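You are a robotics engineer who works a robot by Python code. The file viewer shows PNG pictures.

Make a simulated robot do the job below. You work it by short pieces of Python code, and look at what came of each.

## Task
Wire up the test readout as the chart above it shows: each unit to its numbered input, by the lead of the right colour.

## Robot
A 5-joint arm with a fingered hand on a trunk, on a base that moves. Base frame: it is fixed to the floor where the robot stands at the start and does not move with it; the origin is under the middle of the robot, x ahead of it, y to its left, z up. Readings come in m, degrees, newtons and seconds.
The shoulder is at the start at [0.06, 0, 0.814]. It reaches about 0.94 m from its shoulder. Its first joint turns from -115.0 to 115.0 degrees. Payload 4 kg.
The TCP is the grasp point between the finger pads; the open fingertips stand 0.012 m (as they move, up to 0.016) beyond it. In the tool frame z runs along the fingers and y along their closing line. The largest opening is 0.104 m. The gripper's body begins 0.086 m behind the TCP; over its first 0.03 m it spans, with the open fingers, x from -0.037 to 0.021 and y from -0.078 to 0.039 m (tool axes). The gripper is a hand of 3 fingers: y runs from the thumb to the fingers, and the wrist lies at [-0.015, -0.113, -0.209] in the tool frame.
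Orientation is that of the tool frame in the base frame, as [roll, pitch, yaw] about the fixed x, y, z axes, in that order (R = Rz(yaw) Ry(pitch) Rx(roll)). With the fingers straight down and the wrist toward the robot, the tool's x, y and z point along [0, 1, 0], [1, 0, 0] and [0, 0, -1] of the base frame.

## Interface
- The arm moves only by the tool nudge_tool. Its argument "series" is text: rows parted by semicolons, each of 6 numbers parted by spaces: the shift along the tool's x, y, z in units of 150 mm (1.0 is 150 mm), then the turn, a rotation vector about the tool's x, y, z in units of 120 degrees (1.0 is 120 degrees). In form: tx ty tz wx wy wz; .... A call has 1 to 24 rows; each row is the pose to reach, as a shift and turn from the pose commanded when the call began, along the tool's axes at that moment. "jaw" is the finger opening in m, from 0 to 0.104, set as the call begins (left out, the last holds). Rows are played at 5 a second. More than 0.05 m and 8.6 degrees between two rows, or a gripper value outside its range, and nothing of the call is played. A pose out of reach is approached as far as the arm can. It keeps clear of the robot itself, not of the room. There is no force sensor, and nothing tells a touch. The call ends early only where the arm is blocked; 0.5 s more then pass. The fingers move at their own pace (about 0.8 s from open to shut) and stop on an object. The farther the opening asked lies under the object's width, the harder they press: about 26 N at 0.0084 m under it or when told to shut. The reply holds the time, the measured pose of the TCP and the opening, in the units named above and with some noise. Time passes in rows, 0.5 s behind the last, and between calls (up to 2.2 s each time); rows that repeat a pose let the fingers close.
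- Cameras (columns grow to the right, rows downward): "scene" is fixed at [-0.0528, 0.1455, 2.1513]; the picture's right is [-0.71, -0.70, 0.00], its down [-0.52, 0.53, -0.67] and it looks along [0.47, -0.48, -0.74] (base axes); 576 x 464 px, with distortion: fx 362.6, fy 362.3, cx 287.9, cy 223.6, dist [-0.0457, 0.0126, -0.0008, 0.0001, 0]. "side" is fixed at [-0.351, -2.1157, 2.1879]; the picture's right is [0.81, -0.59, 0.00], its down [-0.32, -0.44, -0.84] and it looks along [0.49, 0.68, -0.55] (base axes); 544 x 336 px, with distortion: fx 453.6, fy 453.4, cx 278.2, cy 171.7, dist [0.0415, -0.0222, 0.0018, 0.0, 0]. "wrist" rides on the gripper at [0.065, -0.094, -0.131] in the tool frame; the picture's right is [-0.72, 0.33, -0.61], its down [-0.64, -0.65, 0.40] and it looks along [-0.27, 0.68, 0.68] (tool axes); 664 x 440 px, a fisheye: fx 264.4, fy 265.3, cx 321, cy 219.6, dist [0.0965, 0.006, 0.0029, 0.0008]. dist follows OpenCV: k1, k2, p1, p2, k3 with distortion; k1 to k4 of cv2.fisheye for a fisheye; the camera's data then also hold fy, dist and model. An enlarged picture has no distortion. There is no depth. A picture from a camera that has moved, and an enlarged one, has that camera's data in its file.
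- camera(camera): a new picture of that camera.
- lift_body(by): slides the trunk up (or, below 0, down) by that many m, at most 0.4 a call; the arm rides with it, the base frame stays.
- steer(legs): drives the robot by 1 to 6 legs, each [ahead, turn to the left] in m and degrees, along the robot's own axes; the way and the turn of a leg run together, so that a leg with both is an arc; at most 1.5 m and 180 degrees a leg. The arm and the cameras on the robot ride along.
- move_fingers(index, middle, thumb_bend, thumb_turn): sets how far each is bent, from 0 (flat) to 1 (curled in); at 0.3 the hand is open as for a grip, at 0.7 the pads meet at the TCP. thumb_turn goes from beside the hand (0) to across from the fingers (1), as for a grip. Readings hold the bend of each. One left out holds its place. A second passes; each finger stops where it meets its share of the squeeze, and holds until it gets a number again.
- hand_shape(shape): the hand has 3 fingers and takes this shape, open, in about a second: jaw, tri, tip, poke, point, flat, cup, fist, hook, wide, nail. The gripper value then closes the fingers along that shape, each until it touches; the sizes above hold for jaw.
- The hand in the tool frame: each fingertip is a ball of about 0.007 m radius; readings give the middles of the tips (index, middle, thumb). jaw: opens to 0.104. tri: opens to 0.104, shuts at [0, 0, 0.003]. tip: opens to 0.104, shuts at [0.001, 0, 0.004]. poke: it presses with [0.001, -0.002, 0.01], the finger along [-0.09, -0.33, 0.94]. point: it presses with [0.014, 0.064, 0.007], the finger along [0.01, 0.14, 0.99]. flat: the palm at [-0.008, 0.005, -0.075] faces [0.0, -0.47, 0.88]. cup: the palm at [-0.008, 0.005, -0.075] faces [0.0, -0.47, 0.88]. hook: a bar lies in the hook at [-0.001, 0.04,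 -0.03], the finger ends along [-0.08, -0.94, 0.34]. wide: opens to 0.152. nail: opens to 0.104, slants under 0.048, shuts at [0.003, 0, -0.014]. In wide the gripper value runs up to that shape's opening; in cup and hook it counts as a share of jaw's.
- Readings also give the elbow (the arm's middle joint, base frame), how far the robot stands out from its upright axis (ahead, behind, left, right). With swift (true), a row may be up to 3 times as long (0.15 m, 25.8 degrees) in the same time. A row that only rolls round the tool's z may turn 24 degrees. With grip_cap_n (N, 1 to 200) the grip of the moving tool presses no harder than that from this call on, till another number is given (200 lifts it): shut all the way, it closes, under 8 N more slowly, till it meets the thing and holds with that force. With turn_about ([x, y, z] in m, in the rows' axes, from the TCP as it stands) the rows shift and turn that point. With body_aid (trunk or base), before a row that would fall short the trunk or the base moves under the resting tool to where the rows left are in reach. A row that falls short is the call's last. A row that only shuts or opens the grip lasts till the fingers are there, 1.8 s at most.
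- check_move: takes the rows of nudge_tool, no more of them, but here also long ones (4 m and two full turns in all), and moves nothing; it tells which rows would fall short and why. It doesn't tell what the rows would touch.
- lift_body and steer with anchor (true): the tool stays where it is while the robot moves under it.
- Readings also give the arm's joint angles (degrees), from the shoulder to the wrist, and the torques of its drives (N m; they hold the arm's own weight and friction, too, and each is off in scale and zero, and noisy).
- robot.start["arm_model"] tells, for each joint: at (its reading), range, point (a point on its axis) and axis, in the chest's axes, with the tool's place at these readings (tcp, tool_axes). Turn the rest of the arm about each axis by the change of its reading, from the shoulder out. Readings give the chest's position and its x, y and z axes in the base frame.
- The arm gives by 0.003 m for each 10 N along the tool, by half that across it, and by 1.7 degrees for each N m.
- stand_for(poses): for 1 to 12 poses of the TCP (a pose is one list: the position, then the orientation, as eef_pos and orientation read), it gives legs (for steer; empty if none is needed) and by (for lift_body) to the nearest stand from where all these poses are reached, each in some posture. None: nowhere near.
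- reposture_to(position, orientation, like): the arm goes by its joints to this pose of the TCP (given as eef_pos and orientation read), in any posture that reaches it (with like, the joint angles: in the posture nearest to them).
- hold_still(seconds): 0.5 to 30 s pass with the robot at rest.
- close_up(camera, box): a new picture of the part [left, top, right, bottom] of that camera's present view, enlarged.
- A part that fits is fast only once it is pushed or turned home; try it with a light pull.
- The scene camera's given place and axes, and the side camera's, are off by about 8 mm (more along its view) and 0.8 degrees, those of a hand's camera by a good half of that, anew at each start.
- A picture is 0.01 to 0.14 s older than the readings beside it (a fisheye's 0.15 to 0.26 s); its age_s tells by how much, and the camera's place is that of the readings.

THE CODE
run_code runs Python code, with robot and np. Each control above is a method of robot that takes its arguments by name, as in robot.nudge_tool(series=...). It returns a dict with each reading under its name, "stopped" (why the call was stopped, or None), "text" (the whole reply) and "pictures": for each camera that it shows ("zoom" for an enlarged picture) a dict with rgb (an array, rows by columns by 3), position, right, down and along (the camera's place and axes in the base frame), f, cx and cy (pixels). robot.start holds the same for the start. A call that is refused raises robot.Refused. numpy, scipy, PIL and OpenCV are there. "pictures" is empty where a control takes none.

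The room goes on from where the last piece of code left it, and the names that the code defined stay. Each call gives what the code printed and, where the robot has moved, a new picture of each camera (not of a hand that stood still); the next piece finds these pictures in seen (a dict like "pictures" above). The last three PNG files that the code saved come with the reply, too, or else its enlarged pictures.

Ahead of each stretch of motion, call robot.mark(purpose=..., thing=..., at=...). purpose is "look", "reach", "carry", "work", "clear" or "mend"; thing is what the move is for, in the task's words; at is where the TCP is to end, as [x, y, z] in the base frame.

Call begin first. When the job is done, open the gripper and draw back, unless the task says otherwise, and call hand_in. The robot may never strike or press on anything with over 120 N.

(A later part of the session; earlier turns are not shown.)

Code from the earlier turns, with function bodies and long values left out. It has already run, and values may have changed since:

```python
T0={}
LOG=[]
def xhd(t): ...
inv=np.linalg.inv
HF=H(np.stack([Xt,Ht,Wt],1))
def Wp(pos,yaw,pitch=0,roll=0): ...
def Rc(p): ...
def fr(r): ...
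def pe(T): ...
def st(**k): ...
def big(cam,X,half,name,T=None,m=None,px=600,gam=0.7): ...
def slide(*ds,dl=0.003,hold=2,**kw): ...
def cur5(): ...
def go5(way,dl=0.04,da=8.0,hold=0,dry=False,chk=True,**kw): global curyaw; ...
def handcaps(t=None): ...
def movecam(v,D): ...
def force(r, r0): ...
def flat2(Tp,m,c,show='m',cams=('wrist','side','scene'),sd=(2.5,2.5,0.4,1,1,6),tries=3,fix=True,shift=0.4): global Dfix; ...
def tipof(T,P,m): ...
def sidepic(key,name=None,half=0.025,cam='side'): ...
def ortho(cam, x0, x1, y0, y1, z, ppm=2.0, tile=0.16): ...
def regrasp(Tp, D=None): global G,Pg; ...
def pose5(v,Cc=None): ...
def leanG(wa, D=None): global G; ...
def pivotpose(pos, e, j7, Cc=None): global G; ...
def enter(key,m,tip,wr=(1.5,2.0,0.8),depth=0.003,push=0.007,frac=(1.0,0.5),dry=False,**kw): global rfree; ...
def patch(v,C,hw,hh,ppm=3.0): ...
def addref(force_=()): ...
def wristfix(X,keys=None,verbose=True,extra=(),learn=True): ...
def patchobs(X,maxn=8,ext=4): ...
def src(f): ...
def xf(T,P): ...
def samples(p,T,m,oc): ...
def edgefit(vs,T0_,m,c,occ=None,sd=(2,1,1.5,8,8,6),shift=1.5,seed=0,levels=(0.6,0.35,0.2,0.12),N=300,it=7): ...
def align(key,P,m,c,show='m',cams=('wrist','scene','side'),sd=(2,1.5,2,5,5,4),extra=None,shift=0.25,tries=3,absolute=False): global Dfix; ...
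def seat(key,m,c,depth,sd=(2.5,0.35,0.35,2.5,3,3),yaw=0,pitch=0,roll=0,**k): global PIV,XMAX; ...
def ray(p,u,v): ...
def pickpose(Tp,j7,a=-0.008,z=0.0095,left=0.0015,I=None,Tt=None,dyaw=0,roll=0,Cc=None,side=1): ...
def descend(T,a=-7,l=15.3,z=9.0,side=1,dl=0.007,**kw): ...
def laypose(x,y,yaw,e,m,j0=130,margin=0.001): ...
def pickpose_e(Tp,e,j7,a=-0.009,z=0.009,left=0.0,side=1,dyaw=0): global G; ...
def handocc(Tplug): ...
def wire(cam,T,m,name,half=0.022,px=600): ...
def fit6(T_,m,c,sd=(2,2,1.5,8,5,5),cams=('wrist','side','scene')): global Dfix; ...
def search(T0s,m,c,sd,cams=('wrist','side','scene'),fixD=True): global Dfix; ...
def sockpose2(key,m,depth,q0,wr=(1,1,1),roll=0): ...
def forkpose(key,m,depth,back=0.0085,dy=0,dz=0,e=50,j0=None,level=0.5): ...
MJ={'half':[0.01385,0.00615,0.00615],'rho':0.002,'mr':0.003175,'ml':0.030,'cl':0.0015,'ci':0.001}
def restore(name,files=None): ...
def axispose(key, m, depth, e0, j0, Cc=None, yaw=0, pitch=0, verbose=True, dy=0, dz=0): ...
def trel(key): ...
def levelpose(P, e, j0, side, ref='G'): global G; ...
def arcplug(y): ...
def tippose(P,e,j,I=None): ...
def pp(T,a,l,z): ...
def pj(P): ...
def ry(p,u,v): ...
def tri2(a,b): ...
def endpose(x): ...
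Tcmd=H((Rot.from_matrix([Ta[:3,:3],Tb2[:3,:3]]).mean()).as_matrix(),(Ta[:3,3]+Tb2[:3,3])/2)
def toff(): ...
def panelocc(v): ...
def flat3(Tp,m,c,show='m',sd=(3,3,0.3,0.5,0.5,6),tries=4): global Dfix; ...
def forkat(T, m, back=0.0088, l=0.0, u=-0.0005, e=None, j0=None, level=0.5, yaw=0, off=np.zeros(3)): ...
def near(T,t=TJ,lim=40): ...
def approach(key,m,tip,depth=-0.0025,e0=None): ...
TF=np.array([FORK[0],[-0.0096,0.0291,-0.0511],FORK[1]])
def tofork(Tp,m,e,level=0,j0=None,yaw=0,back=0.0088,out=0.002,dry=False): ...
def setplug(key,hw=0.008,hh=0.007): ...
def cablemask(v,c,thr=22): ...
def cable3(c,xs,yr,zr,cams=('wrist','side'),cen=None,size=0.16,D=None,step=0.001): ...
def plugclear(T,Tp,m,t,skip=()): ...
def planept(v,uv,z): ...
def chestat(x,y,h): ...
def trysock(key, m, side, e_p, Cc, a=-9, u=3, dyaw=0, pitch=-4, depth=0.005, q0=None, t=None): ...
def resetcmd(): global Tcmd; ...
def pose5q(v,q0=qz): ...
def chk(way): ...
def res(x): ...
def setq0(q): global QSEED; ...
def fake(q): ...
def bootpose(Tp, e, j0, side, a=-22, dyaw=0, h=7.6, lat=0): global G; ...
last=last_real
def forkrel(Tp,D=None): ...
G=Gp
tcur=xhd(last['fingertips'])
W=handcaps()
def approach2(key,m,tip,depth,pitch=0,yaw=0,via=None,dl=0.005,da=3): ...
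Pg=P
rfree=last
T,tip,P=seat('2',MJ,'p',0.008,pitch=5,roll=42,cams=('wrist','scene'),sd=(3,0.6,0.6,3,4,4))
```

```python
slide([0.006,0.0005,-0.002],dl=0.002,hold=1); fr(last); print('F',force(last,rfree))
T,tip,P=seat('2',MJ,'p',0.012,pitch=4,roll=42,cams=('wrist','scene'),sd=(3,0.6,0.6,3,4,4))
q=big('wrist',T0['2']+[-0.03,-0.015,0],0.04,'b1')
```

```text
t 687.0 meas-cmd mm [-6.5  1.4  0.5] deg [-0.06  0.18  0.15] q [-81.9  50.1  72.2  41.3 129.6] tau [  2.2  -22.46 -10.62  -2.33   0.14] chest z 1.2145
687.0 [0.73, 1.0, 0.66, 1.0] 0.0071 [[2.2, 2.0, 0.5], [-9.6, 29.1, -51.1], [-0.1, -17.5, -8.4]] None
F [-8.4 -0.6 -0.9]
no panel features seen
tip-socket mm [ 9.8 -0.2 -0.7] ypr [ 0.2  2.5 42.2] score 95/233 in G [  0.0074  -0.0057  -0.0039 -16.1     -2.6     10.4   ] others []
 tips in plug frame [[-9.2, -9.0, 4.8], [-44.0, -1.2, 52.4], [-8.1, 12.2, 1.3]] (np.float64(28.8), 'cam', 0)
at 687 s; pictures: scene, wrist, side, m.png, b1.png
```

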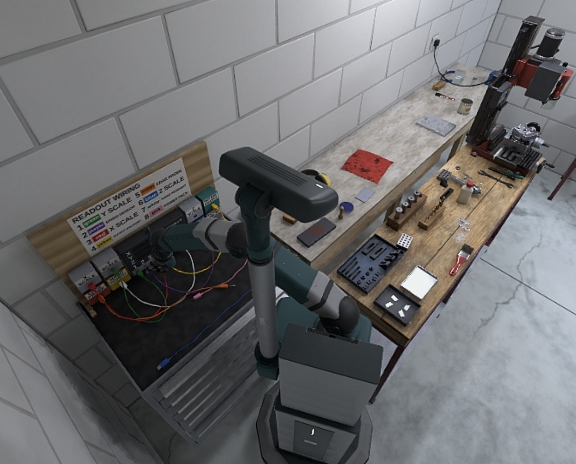

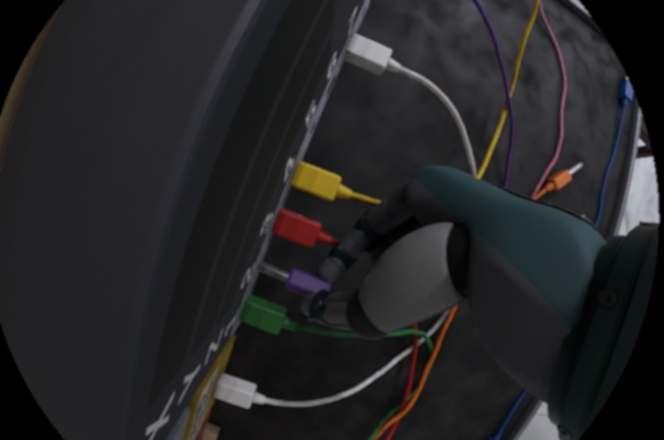

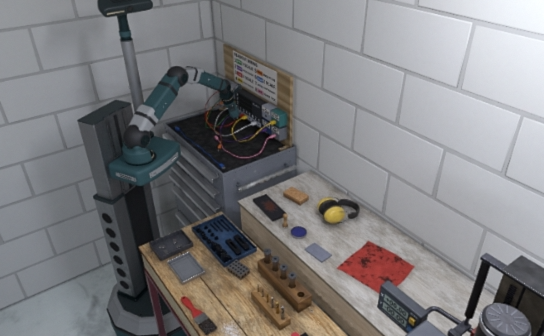

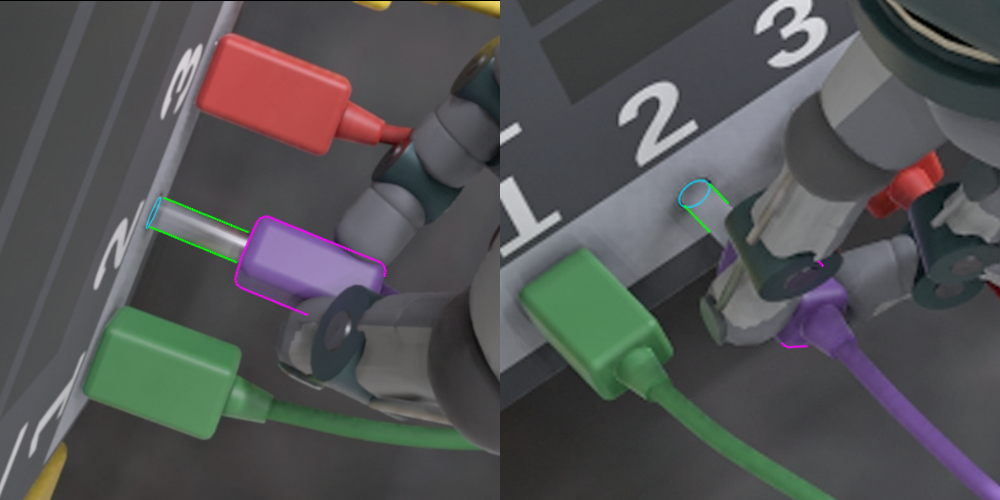

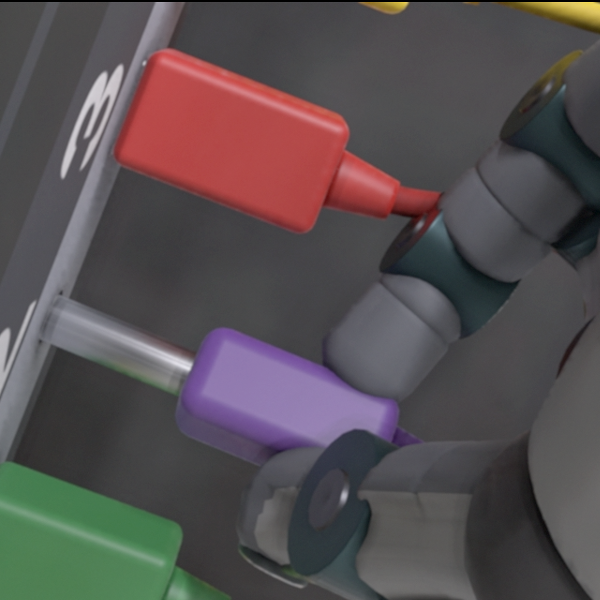

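```python
slide([-0.0005,0,-0.003],dl=0.0015,hold=1); fr(last); print('F',force(last,rfree))
T,tip,P=seat('2',MJ,'p',0.012,pitch=1,roll=42,cams=('wrist','scene'),sd=(3,0.6,0.6,3,4,4))
q=big('wrist',T0['2']+[-0.03,-0.015,0],0.04,'b1')
```

```text
t 687.9 meas-cmd mm [-3.9  1.3  0.9] deg [-0.04 -0.04  0.07] q [-81.8  50.3  72.2  40.9 129.6] tau [  1.43 -20.79  -8.82  -1.57   0.12] chest z 1.2145
687.9 [0.73, 1.0, 0.66, 1.0] 0.007 [[2.2, 2.0, 0.5], [-9.6, 29.1, -51.1], [-0.1, -17.5, -8.4]] None
F [-5.7 -0.4  1. ]
no panel features seen
tip-socket mm [10.6  0.3  0.6] ypr [ 0.4  0.5 41.7] score 94/228 in G [  0.0064  -0.0037  -0.0024 -14.9     -4.       9.8   ] others []
 tips in plug frame [[-8.0, -10.7, 3.5], [-41.5, -2.5, 51.9], [-6.4, 10.5, 0.2]] (np.float64(26.0), 'cam', 0)
at 688 s; pictures: scene, wrist, side, m.png, b1.png
```

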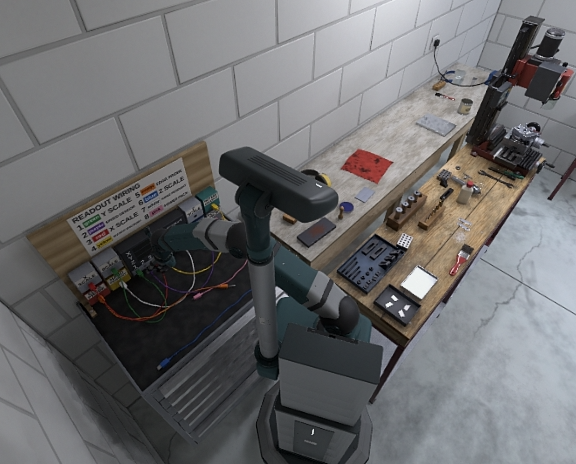

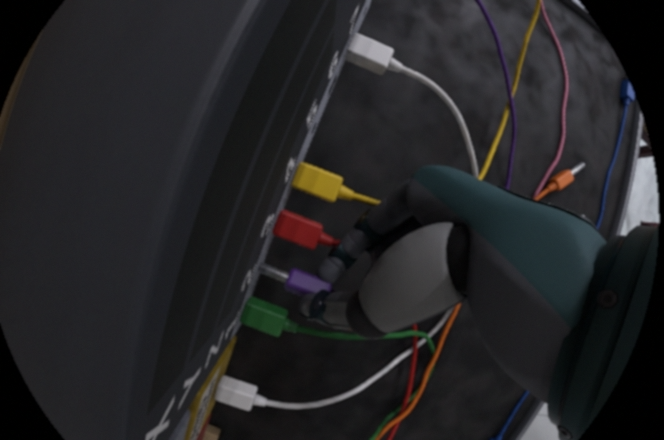

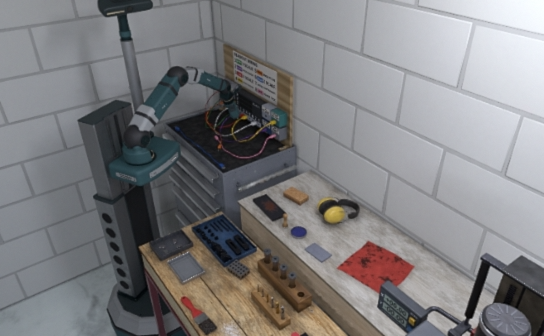

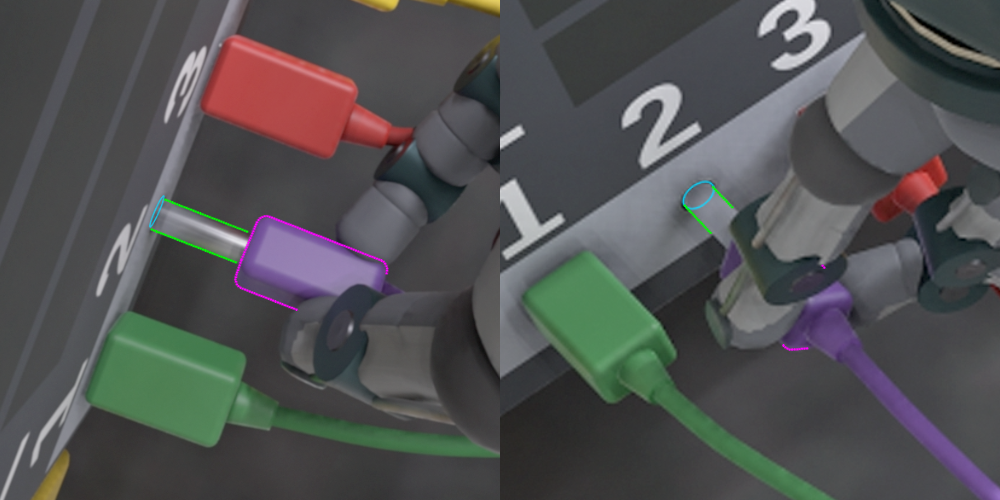

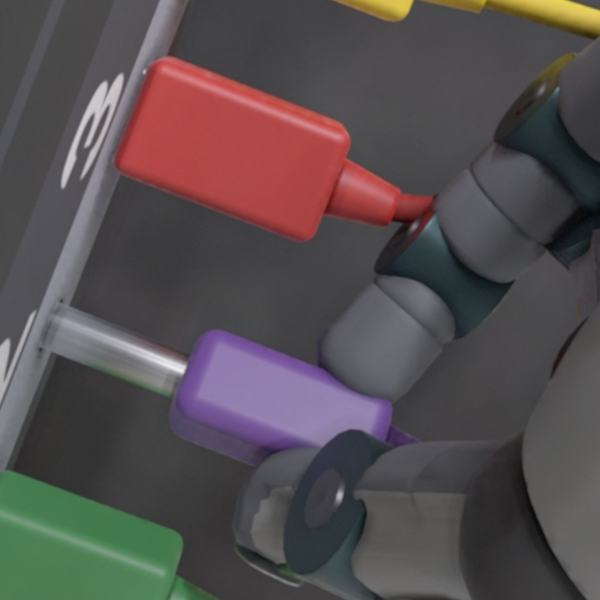

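```python
slide([0.0,0,-0.0015],[0.003,0,0],dl=0.0015,hold=1); fr(last); print('F',force(last,rfree))
T,tip,P=seat('2',MJ,'p',0.013,pitch=0,roll=42,cams=('wrist','scene'),sd=(3,0.5,0.5,3,3,4))
q=big('wrist',T0['2']+[-0.03,-0.015,0],0.04,'b1')
```

```text
t 688.9 meas-cmd mm [-5.8  0.5  0.9] deg [-0.14 -0.   -0.05] q [-81.8  50.8  71.6  41.2 129.6] tau [  2.46 -21.89  -9.32  -2.26   0.14] chest z 1.2145
688.9 [0.73, 1.0, 0.66, 1.0] 0.007 [[2.2, 2.0, 0.5], [-9.6, 29.1, -51.1], [-0.1, -17.5, -8.4]] None
F [-9.  -0.5  1.3]
no panel features seen
tip-socket mm [11.5  0.1  0.2] ypr [ 0.4 -0.2 42.1] score 97/247 in G [  0.0064  -0.0028  -0.0022 -14.4     -4.5     10.3   ] others []
 tips in plug frame [[-7.8, -11.4, 3.7], [-40.9, -2.4, 52.3], [-6.1, 9.7, 0.2]] (np.float64(24.1), 'cam', 0)
at 689 s; pictures: scene, wrist, side, m.png, b1.png
```

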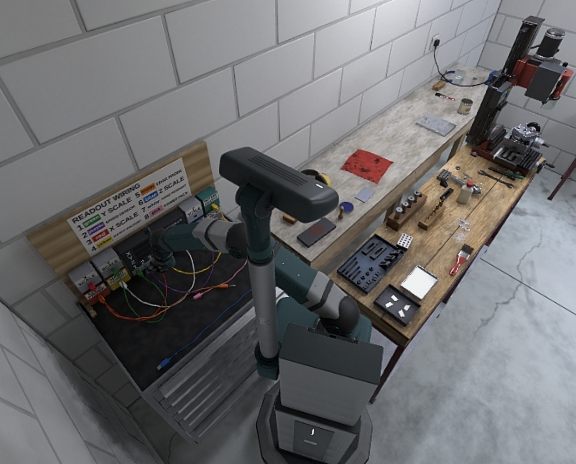

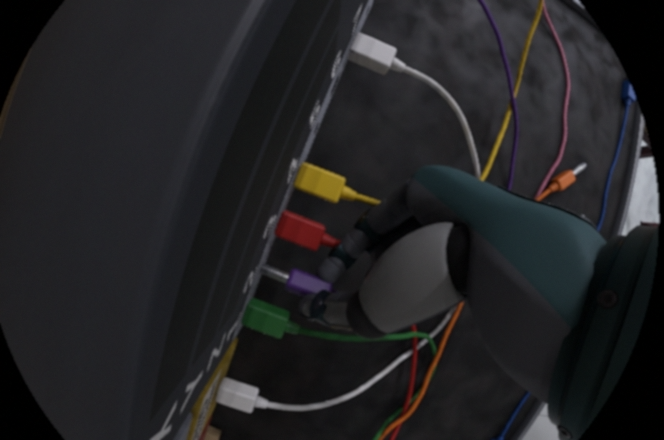

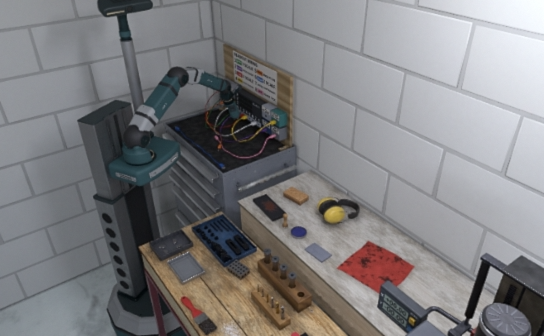

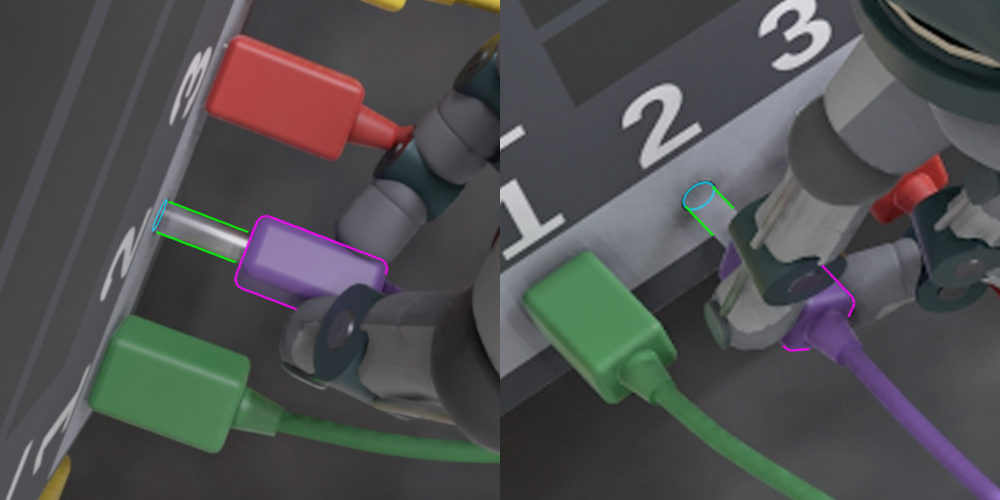

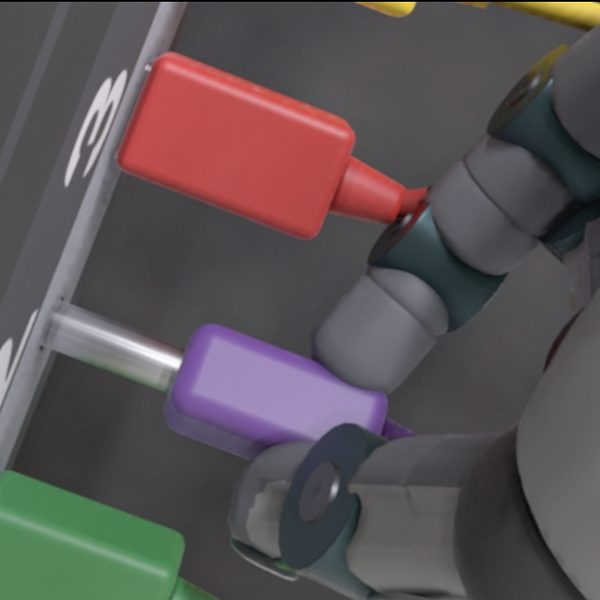

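```python
slide([-0.0048,0,0.0005],dl=0.0025,hold=0); print('F',force(last,rfree))
st(index=0.715,thumb_bend=0.53)
T,tip,P=seat('2',MJ,'p',0.0115,pitch=-2,roll=42,cams=('wrist','scene'),sd=(3,0.5,0.5,3,4,6))
trel('2'); q=big('wrist',T0['2']+[-0.035,-0.015,0],0.04,'b1')
```

```text
t 689.6 meas-cmd mm [-1.6  2.1  2.4] deg [ 0.01 -0.16 -0.  ] q [-81.8  50.2  72.5  40.5 129.6] tau [  0.58 -19.89  -6.72  -0.52  -0.01] chest z 1.2147
F [-0.8  0.3  1.4]
690.7 [0.72, 1.0, 0.54, 1.0] 0.0248 [[3.3, 4.1, 2.6], [-9.6, 29.1, -51.1], [0.0, -30.6, -18.9]] None
    [  0.51 -21.12  -7.32  -1.04   0.08]
no panel features seen
tip-socket mm [10.7 -0.5 -0.1] ypr [-1.  -1.5 44.5] score 110/284 in G [  0.0067  -0.004   -0.0043 -15.      -6.3     12.6   ] others []
 tips in plug frame [[-7.1, -12.8, 6.2], [-39.5, 1.0, 55.5], [-5.0, 27.9, 2.8]] (np.float64(25.8), 'cam', 0)
tips rel. socket [[-40.4, -13.1, -5.9], [-74.3, -37.2, 38.1], [-38.3, 18.2, 20.3]]
at 691 s; pictures: scene, wrist, side, m.png, b1.png
```

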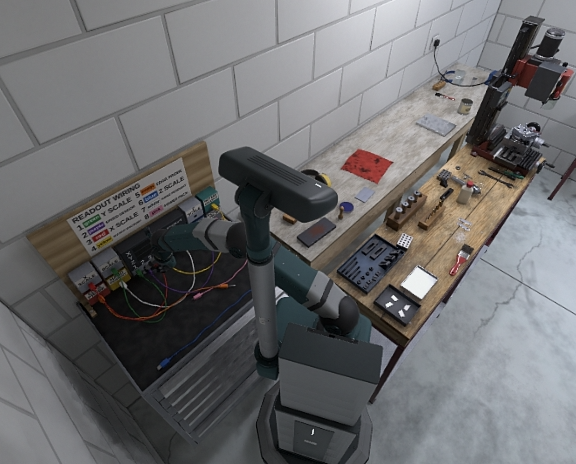

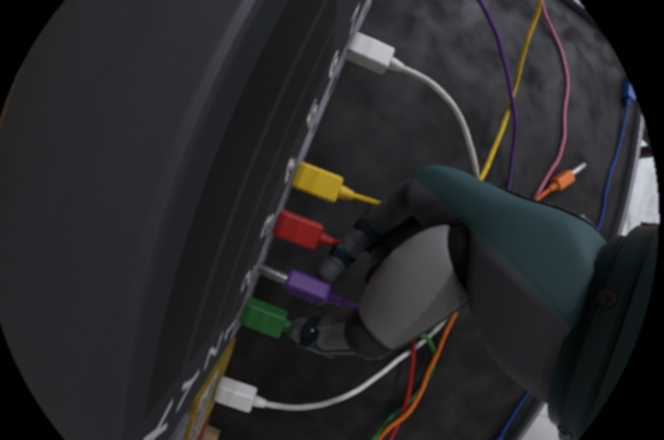

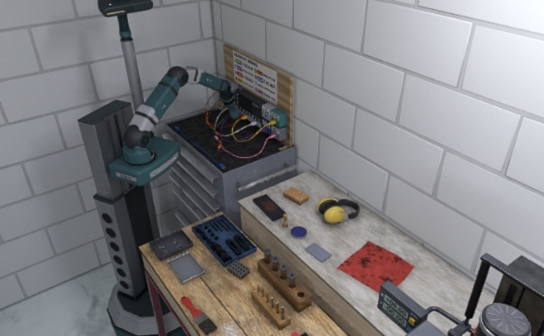

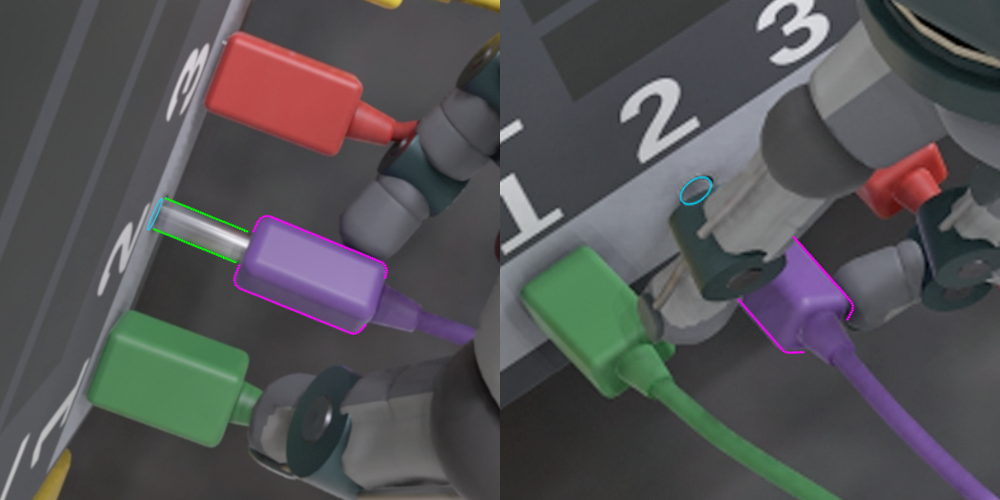

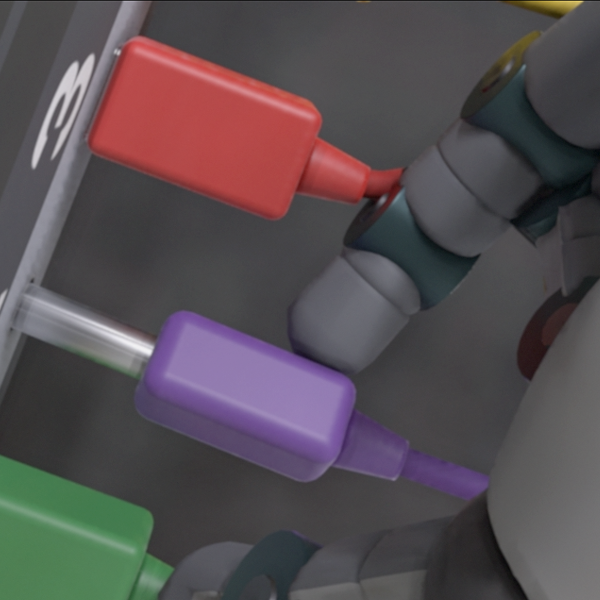

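```python
for e in (55,62,70):
    Th_=Wp(T0['2']+[-MJ['half'][0]-0.006,0,0],0,0,44); v=forkat(Th_,MJ,e=e,j0=130,level=0,yaw=-5,back=0.0075); print(e,np.round(v,4),near(pose5(v),TF,15))
way=tofork(T,MJ,64,level=0,j0=132,yaw=-5,dry=True)
```

```text
fork tips in plug frame [[-21.9, -7.7, 1.4], [-20.8, 7.0, -2.1]] j7 148
55 [  0.851   -0.0482   1.0319  55.     148.    ] {'plug3': (12.6, 'idxtip'), 'boot3': (8.0, 'idx2'), 'plug1': (12.8, 'thumbtip'), 'boot1': (13.1, 'thumbtip')}
fork tips in plug frame [[-21.9, -7.5, 2.0], [-20.8, 6.8, -2.7]] j7 144
62 [  0.8511  -0.048    1.0317  62.     144.    ] {'plug3': (12.2, 'idxtip'), 'boot3': (6.1, 'idx2'), 'plug1': (12.5, 'thumbtip'), 'boot1': (12.8, 'thumbtip')}
fork tips in plug frame [[-21.8, -7.3, 2.6], [-20.9, 6.6, -3.4]] j7 140
70 [  0.8512  -0.0479   1.0314  70.     140.    ] {'plug3': (11.7, 'idxtip'), 'boot3': (4.3, 'idx2'), 'plug1': (12.4, 'thumbtip'), 'boot1': (12.5, 'thumbtip')}
fork tips in plug frame [[-23.0, -7.1, 2.7], [-22.3, 7.1, -2.7]] j7 142
[[-9.1, -14.7, 6.8], [-6.9, 26.0, 3.4]]
[[-15.4, -14.8, 3.3], [-12.1, 26.0, 2.7]]
[[-23.4, -12.8, -0.9], [-19.5, 27.8, 1.6]]
{'panel': (38.3, 'thumbtip'), 'plug4': (32.0, 'idx2'), 'boot4': (25.2, 'idx1'), 'plug3': (17.0, 'idxtip'), 'boot3': (10.0, 'idx2'), 'plug1': (16.0, 'thumbtip'), 'boot1': (13.3, 'thumbtip')}
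at 691 s; pictures: none, as the robot has not moved
```

```python
tofork(T,MJ,68,level=0,j0=140,yaw=-11,back=0.0095)
rfree=LOG[-2]
T,tip,P=seat('2',MJ,'p',0.011,pitch=-1,roll=44,cams=('wrist','scene'),sd=(3,0.5,0.5,3,4,6))
trel('2'); q=big('wrist',T0['2']+[-0.04,-0.015,0],0.045,'b1')
```

```text
fork tips in plug frame [[-24.6, -7.0, 2.6], [-22.1, 7.0, -2.6]] j7 148
[[-9.1, -14.7, 6.8], [-6.9, 26.0, 3.4]]
[[-16.5, -14.7, 3.3], [-10.8, 25.8, 2.8]]
[[-25.6, -12.6, -1.1], [-16.9, 27.2, 1.9]]
{'panel': (38.1, 'thumbtip'), 'plug4': (36.2, 'idx2'), 'boot4': (30.2, 'idx1'), 'plug3': (19.3, 'idxtip'), 'boot3': (12.9, 'idx2'), 'plug1': (15.9, 'thumbtip'), 'boot1': (13.3, 'thumbtip')}
clear mm {'panel': (np.float64(23.3), 'cam', 0), 'board': (np.float64(53.9), 'cam', 0), 'mat': (np.float64(45.3), 'idx1', 74), 'footR': (np.float64(293.3), 'palm', 2), 'rimR': (np.float64(316.1), 'palm', 6), 'plug4': (np.float64(14.2), 'idx1', 0), 'plug7': (np.float64(69.4), 'palm', 2), 'plugPOWER': (np.float64(237.0), 'palm', 2), 'boot7': (np.float64(68.7), 'palm', 2), 'boot4': (np.float64(5.3), 'idx1', 0), 'plug3': (np.float64(4.7), 'idxtip', 0), 'boot3': (np.float64(-1.7), 'idx2', 0), 'plug1': (np.float64(7.2), 'thumbtip', 0), 'boot1': (np.float64(9.8), 'thumbtip', 21), 'bootPOWER': (np.float64(239.9), 'palm', 2), 'plugSPEED': (np.float64(156.6), 'palm', 2), 'bootSPEED': (np.float64(158.8), 'palm', 2), 'plugROT': (np.float64(236.8), 'palm', 2), 'bootROT': (np.float64(239.6), 'palm', 2)}
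t 692.3 meas-cmd mm [-1.8  1.6 -0.9] deg [ 0.11 -0.12  0.22] q [-83.8  46.   84.   27.8 148. ] tau [ -0.69 -20.19  -7.17  -0.5    0.  ] chest z 1.2147
693.5 [0.74, 1.0, 0.66, 1.0] 0.0 [[6.4, 0.1, -3.7], [-9.6, 29.1, -51.1], [-1.1, -13.0, -5.9]] None
    [ -0.37 -19.68  -6.71  -0.29  -0.03]
wristfix [-1.82 -0.77  1.65  0.16 -0.07  0.15] 2(0.7,-1.5) 5(-0.2,0.0) 6(-0.1,0.3) d2(-0.1,0.1) d1(-0.1,0.1) d3(0.0,0.3) xz(0.1,0.0) d4(-0.0,-0.3) d5(-0.0,-0.2) d6(0.2,-0.1)
tip-socket mm [10.1  0.1  0.2] ypr [ 1.9 -0.3 38.5] score 151/347 in G [ 0.023  -0.0053  0.0005 -2.8     7.6    -0.9   ] others []
 tips in plug frame [[-23.7, -6.4, -0.2], [-68.4, -1.3, 36.1], [-22.9, 7.9, -5.5]] (np.float64(47.0), 'thumbtip', 0)
tips rel. socket [[-57.2, -6.9, -4.4], [-101.4, -27.0, 26.9], [-56.9, 7.6, 0.4]]
at 694 s; pictures: scene, wrist, side, m.png, b1.png
```

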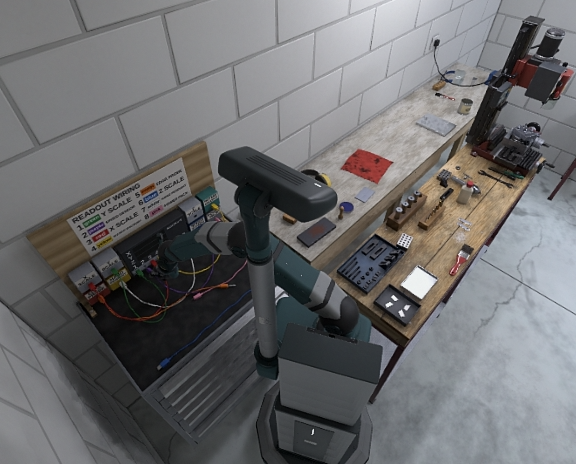

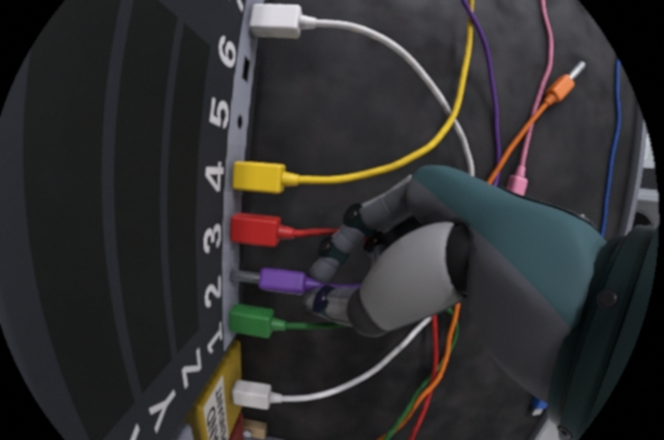

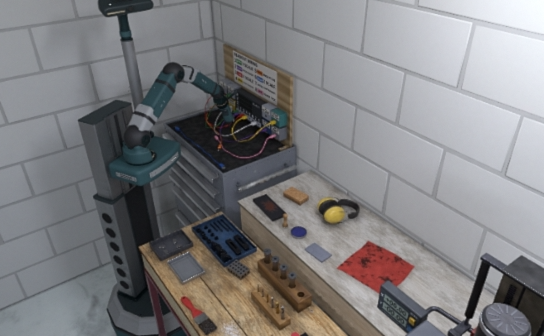

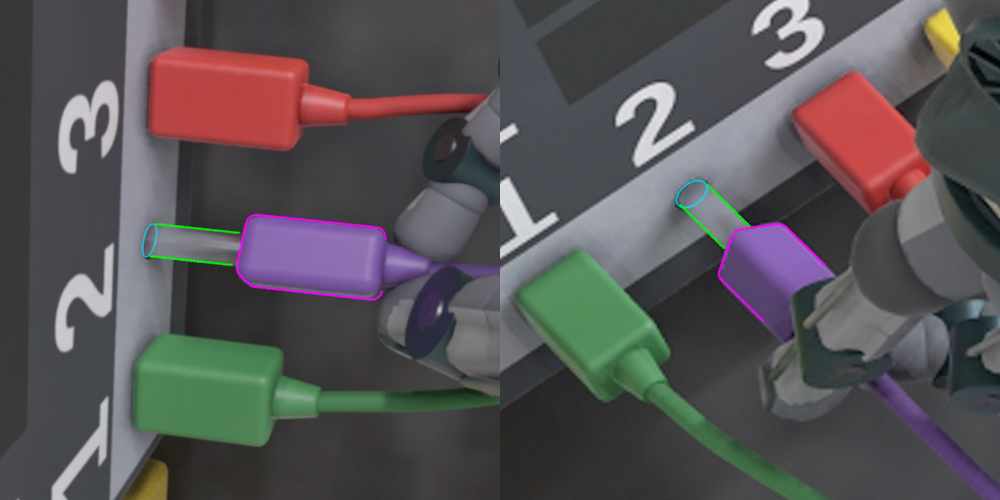

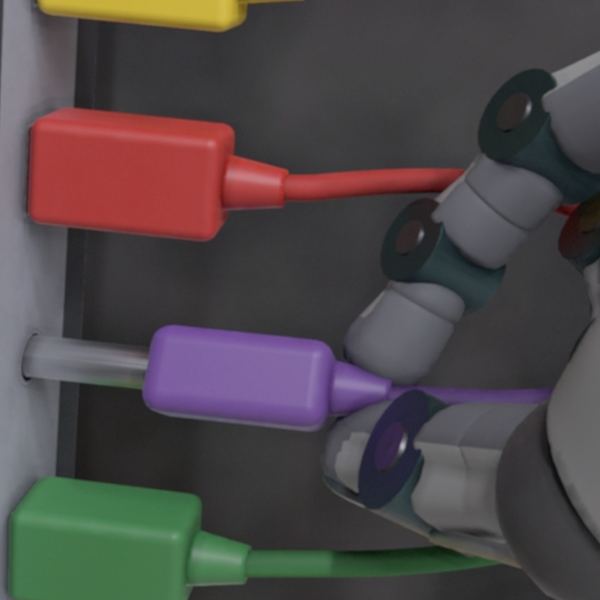

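```python
slide([0.002,0,0.0012],[0.008,0,0],dl=0.0027,hold=1); fr(last); print('F',force(last,rfree))
T,tip,P=seat('2',MJ,'p',0.015,pitch=0,roll=42,cams=('wrist','scene'),sd=(4,0.5,0.5,3,3,6))
trel('2')
```

```text
t 695.0 meas-cmd mm [-3.1  1.3 -2.3] deg [-0.1  -0.08  0.28] q [-83.5  47.3  81.6  29.1 147.6] tau [  0.96 -23.91  -9.5   -1.75   0.11] chest z 1.2135
695.0 [0.75, 1.0, 0.69, 1.0] 0.0015 [[6.1, 0.2, -6.0], [-9.6, 29.1, -51.1], [-1.4, -15.7, -6.4]] None
F [-4.4  0.6 -3.3]
wristfix [-0.53 -1.38  0.82  0.12 -0.04  0.09] 2(0.2,1.5) 5(-0.2,0.0) 6(-0.1,0.1) d2(0.0,-0.1) d1(-0.1,-0.1) d3(-0.0,0.2) xz(0.0,-0.2) d4(-0.0,-0.2) d5(-0.0,-0.1) d6(0.2,-0.1)
tip-socket mm [17.2  0.3  0. ] ypr [ 0.7  1.6 35.4] score 120/284 in G [ 0.0209 -0.0018  0.0015 -4.8     8.4    -4.    ] others []
 tips in plug frame [[-22.1, -9.3, 0.0], [-66.3, -8.6, 34.0], [-19.5, 6.8, -6.5]] (np.float64(37.7), 'thumbtip', 0)
tips rel. socket [[-48.8, -8.2, -3.5], [-92.0, -27.8, 25.9], [-46.4, 8.8, 0.5]]
at 695 s; pictures: scene, wrist, side, m.png
```

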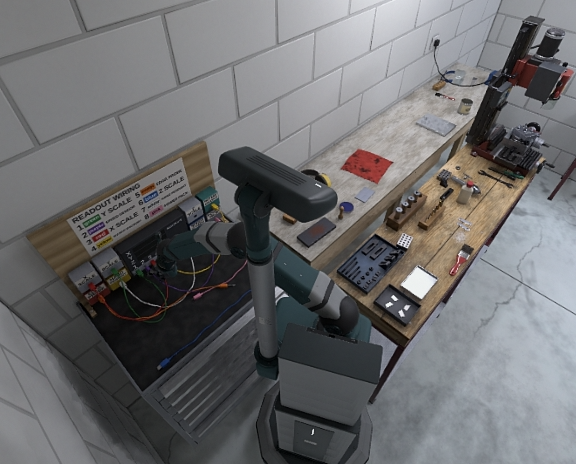

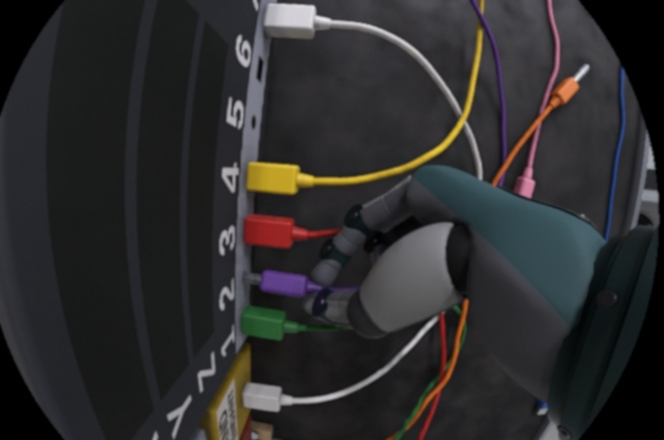

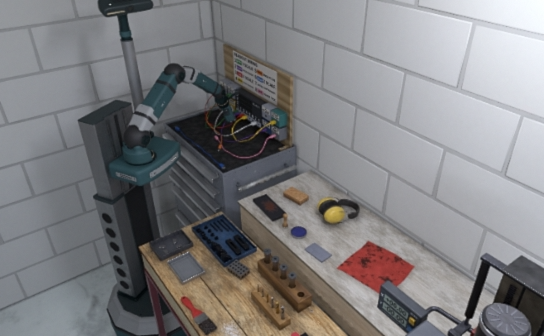

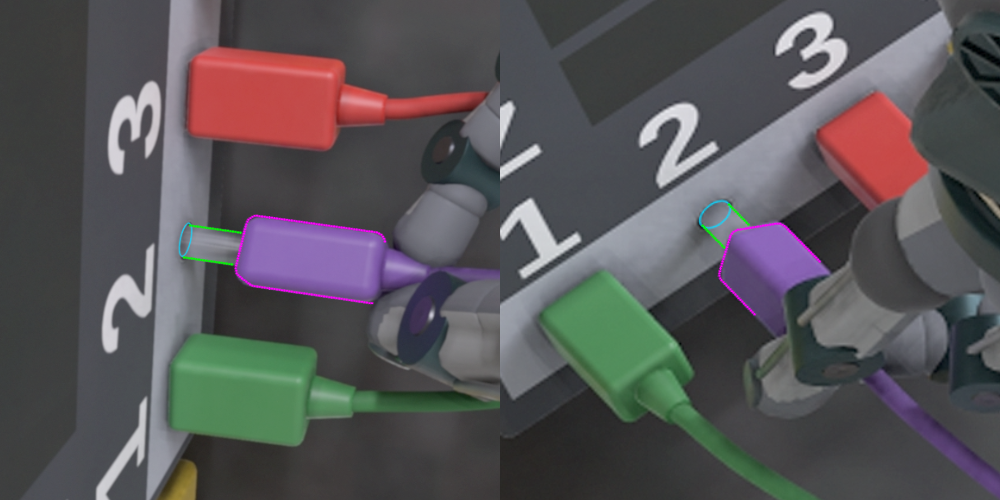

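```python
slide([0.011,0,-0.0008],dl=0.0025,hold=1); fr(last); print('F',force(last,rfree))
T,tip,P=seat('2',MJ,'p',0.022,pitch=0,roll=36,cams=('wrist','scene'),sd=(4,0.5,0.5,3,3,6))
trel('2')
```

```text
t 696.7 meas-cmd mm [-8.7  2.5 -2. ] deg [-0.32 -0.04  0.34] q [-83.2  48.6  79.4  30.1 147.3] tau [  4.68 -26.61 -14.17  -3.7    0.44] chest z 1.2146
696.7 [0.75, 1.0, 0.68, 1.0] 0.0005 [[6.8, -1.0, -4.9], [-9.6, 29.1, -51.1], [-1.0, -15.4, -5.8]] None
F [-14.4   2.1  -5.4]
wristfix [-1.43 -1.35  1.19  0.1  -0.25  0.18] 5(-0.1,-0.0) 6(-0.1,0.1) d2(0.1,0.1) d3(0.0,0.2) xz(0.0,-0.0) d4(0.0,-0.3) d5(-0.0,-0.2) d6(0.2,-0.0)
tip-socket mm [20.5  0.2 -0.1] ypr [ 0.9  1.7 37.5] score 98/251 in G [ 0.0198 -0.0028  0.0027 -4.9     8.6    -1.7   ] others []
 tips in plug frame [[-19.3, -8.1, -1.4], [-65.2, -6.3, 33.2], [-18.0, 6.9, -8.0]] (np.float64(32.0), 'thumbtip', 0)
tips rel. socket [[-42.7, -6.3, -4.2], [-87.5, -26.6, 25.6], [-41.5, 9.6, -0.4]]
at 697 s; pictures: scene, wrist, side, m.png
```

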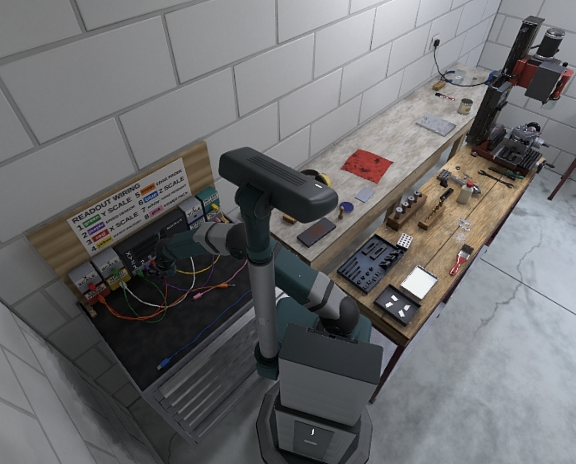

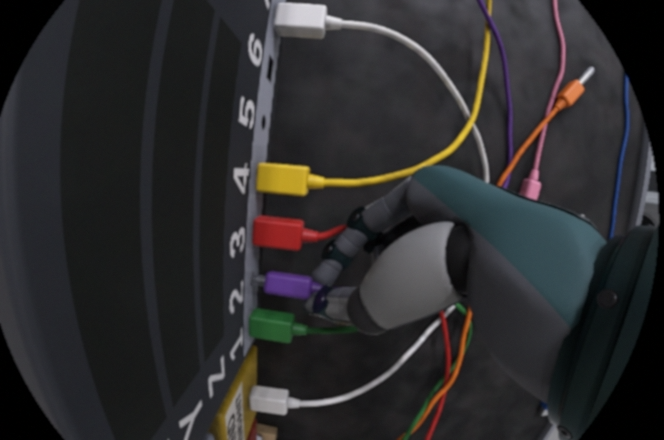

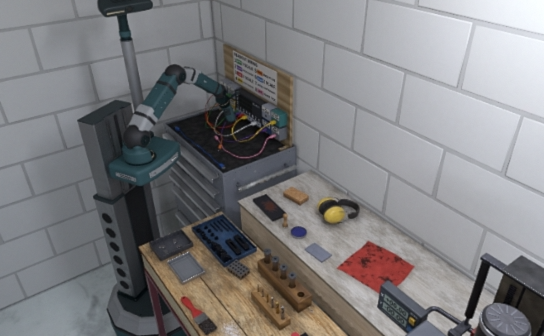

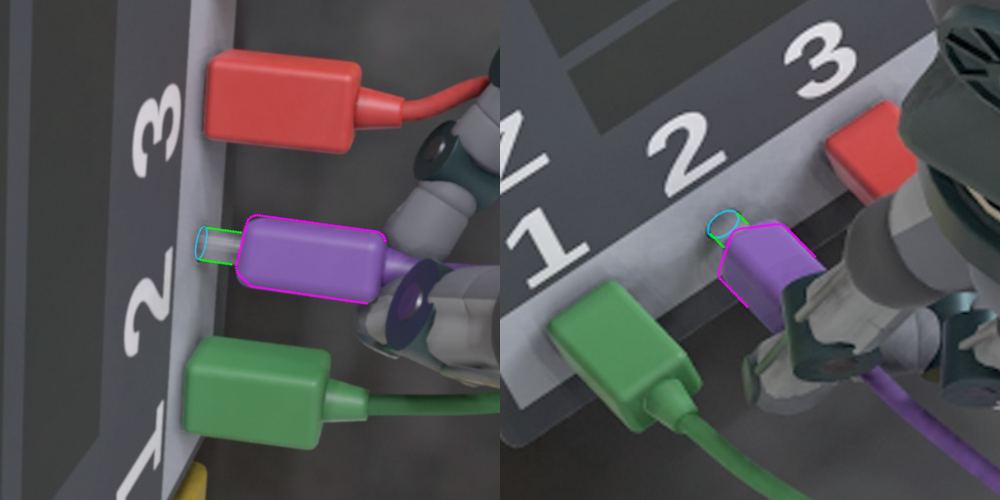

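```python
slide([0.005,0.0002,-0.0009],dl=0.002,hold=1); fr(last); print('F',force(last,rfree))
T,tip,P=seat('2',MJ,'p',0.026,pitch=0,roll=37,cams=('wrist','scene'),sd=(4,0.5,0.5,3,3,6))
trel('2')
```

```text
t 697.8 meas-cmd mm [-9.   1.5 -2.4] deg [-0.41  0.16  0.4 ] q [-83.1  49.3  78.1  30.9 147.2] tau [  6.24 -28.27 -14.87  -4.44   0.46] chest z 1.2146
697.8 [0.76, 1.0, 0.65, 1.0] 0.0002 [[4.4, -0.6, -6.6], [-9.6, 29.1, -51.1], [-0.3, -15.0, -6.5]] None
F [-17.9   2.6  -5.8]
wristfix [-0.57 -0.72  0.98  0.05 -0.15  0.19] 5(-0.1,0.1) 6(-0.1,0.0) d3(0.1,0.3) d4(0.1,-0.3) d5(0.1,-0.1)
tip-socket mm [23.5  0.3 -0.2] ypr [ 1.1  1.6 35.4] score 81/221 in G [ 0.0174 -0.0018  0.004  -4.6     8.5    -3.6   ] others []
 tips in plug frame [[-19.4, -7.4, -2.4], [-62.5, -7.8, 32.1], [-15.3, 6.2, -7.7]] (np.float64(27.2), 'thumbtip', 0)
tips rel. socket [[-39.8, -5.5, -4.7], [-81.7, -26.8, 24.4], [-35.8, 8.6, -1.2]]
at 698 s; pictures: scene, wrist, side, m.png
```

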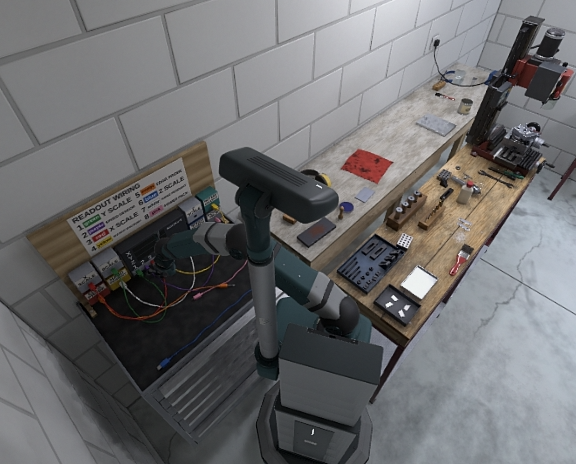

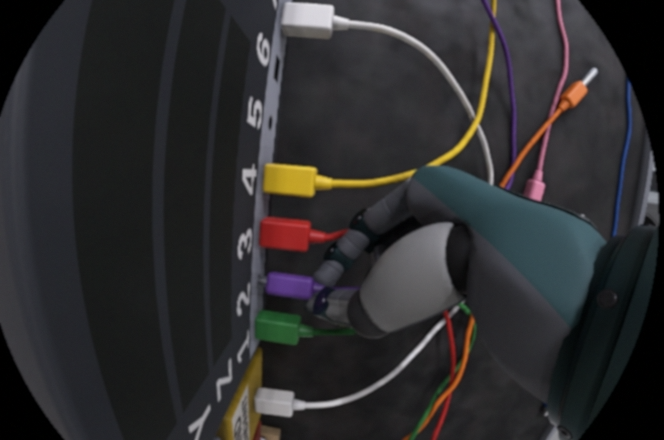

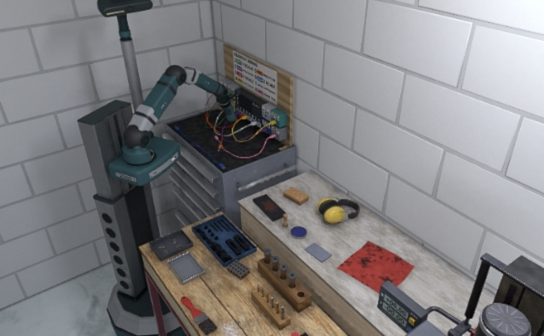

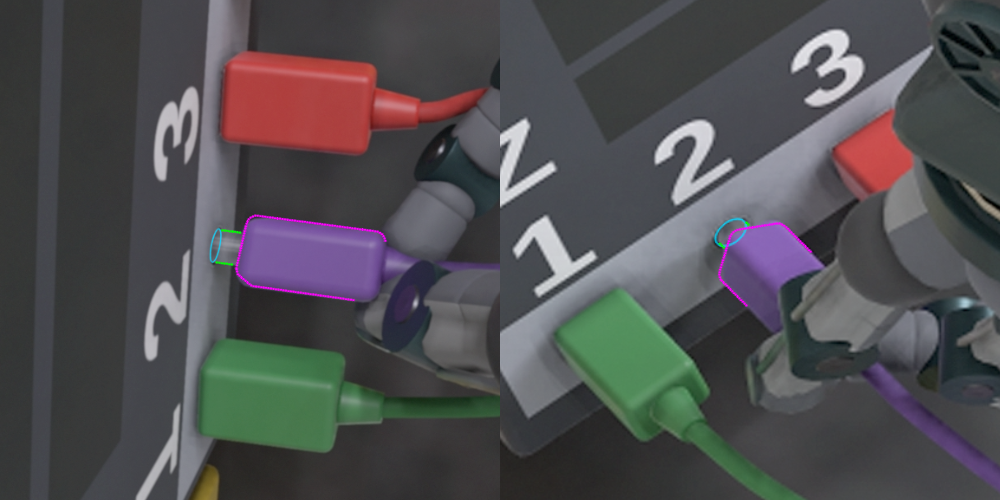

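```python
slide([-0.0135,0,0.0],dl=0.0045,hold=0)
st(thumb_bend=0.61)
slide([0,-0.0008,0.0036],dl=0.004,hold=0)
st(index=0.76,thumb_bend=0.67)
rfree=last
T,tip,P=seat('2',MJ,'p',0.0235,pitch=0,roll=36,cams=('wrist','scene'),sd=(3,0.5,0.5,3,3,6))
trel('2')
```

```text
t 699.0 meas-cmd mm [-0.1 -0.3 -0.9] deg [-0.02 -0.14  0.1 ] q [-83.3  48.2  79.9  29.9 147.6] tau [ -1.71 -20.51  -5.28   0.56  -0.02] chest z 1.2151
699.9 [0.75, 1.0, 0.58, 1.0] 0.0112 [[5.0, -0.0, -4.1], [-9.6, 29.1, -51.1], [-0.6, -24.7, -13.9]] None
    [ -1.12 -20.95  -6.73  -0.44  -0.03]
t 700.4 meas-cmd mm [-3.   2.2 -0. ] deg [-0.12  0.06  0.26] q [-83.4  47.5  80.5  30.  147.6] tau [ -0.3  -22.51  -8.25  -0.74   0.02] chest z 1.2141
702.3 [0.75, 1.0, 0.67, 1.0] 0.0 [[5.3, 0.6, -4.8], [-9.6, 29.1, -51.1], [-1.3, -12.1, -5.1]] None
    [  0.53 -21.52  -6.89  -0.12   0.02]
wristfix [-0.39 -1.78  1.39  0.03 -0.23  0.02] 5(-0.2,0.1) 6(-0.1,-0.0) d2(0.0,0.0) d3(0.0,0.3) xz(0.1,-0.0) d4(0.0,-0.3) d5(0.0,-0.1) d6(0.2,0.0)
tip-socket mm [23.7  0.3 -0.1] ypr [ 0.7  1.5 34.5] score 91/250 in G [ 0.0228 -0.0052 -0.0025 -4.6     8.6    -4.8   ] others []
 tips in plug frame [[-25.2, -6.9, 2.3], [-69.2, -6.0, 37.6], [-23.5, 6.2, -3.0]] (np.float64(35.3), 'thumbtip', 0)
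tips rel. socket [[-45.3, -7.6, -0.3], [-88.2, -27.4, 30.3], [-43.7, 6.2, 2.7]]
at 702 s; pictures: scene, wrist, side, m.png
```

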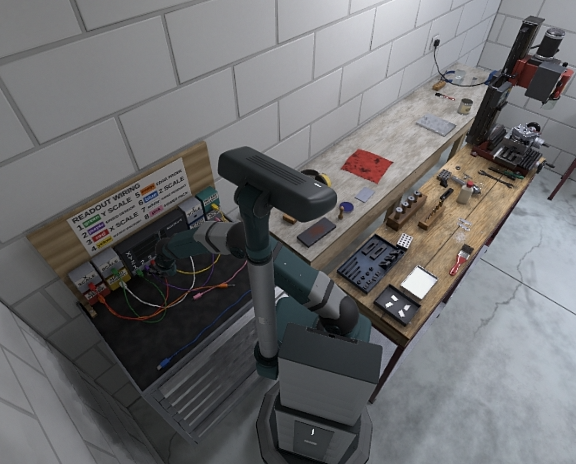

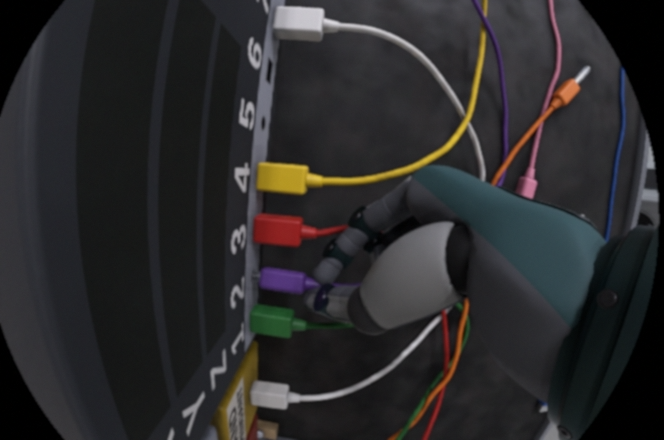

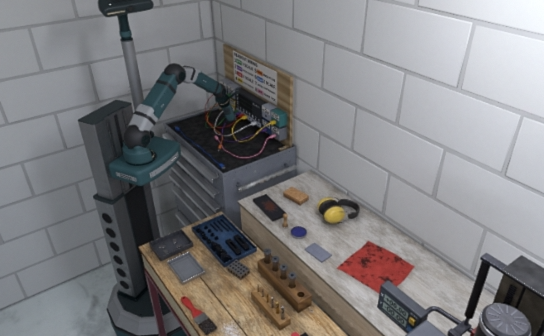

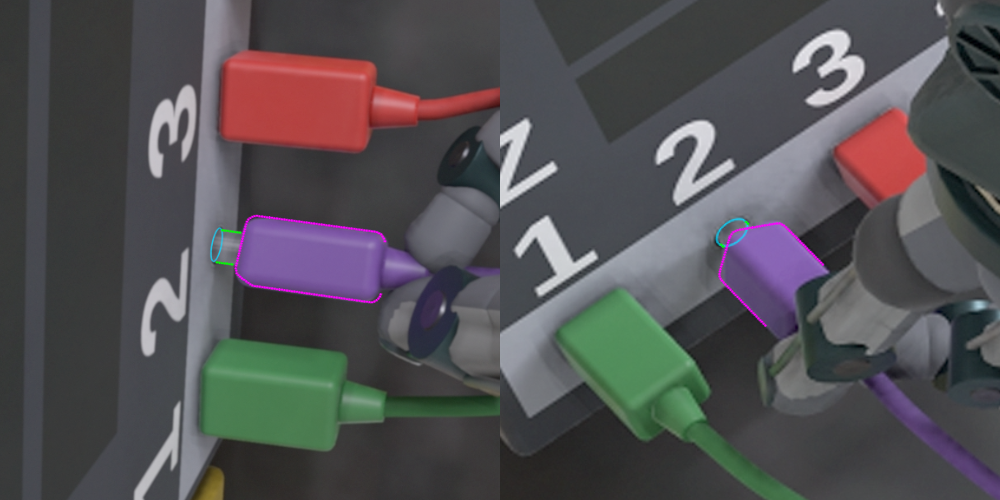

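```python
slide([0.0145,0.0003,0],dl=0.003,hold=1); fr(last); print('F',force(last,rfree))
T,tip,P=seat('2',MJ,'p',0.028,pitch=0,roll=35,cams=('wrist','scene'),sd=(3,0.5,0.5,3,3,6))
trel('2')
```

```text
t 703.7 meas-cmd mm [-8.   0.1 -1.4] deg [-0.33  0.1   0.02] q [-82.9  49.1  77.4  31.7 147.3] tau [  3.97 -24.68 -12.86  -3.33   0.25] chest z 1.2138
703.7 [0.75, 1.0, 0.67, 1.0] 0.0 [[5.3, 0.6, -4.8], [-9.6, 29.1, -51.1], [-3.1, -11.0, -5.3]] None
F [-16.5  -2.   -0.1]
wristfix [ 0.39 -0.92  0.01  0.08 -0.06  0.09] 5(-0.1,0.1) d4(0.1,-0.0) d5(0.0,-0.1)
tip-socket mm [29.   0.5  0.3] ypr [ 1.8 -0.9 43.3] score 57/235 in G [ 0.0191 -0.0036 -0.0015 -2.      7.2     4.5   ] others []
 tips in plug frame [[-21.6, -6.8, 3.5], [-64.5, 1.6, 39.1], [-21.6, 5.1, -4.5]] (np.float64(28.9), 'thumbtip', 0)
tips rel. socket [[-36.2, -8.9, -2.9], [-78.9, -28.5, 28.1], [-36.6, 5.3, -0.5]]
at 704 s; pictures: scene, wrist, side, m.png
```

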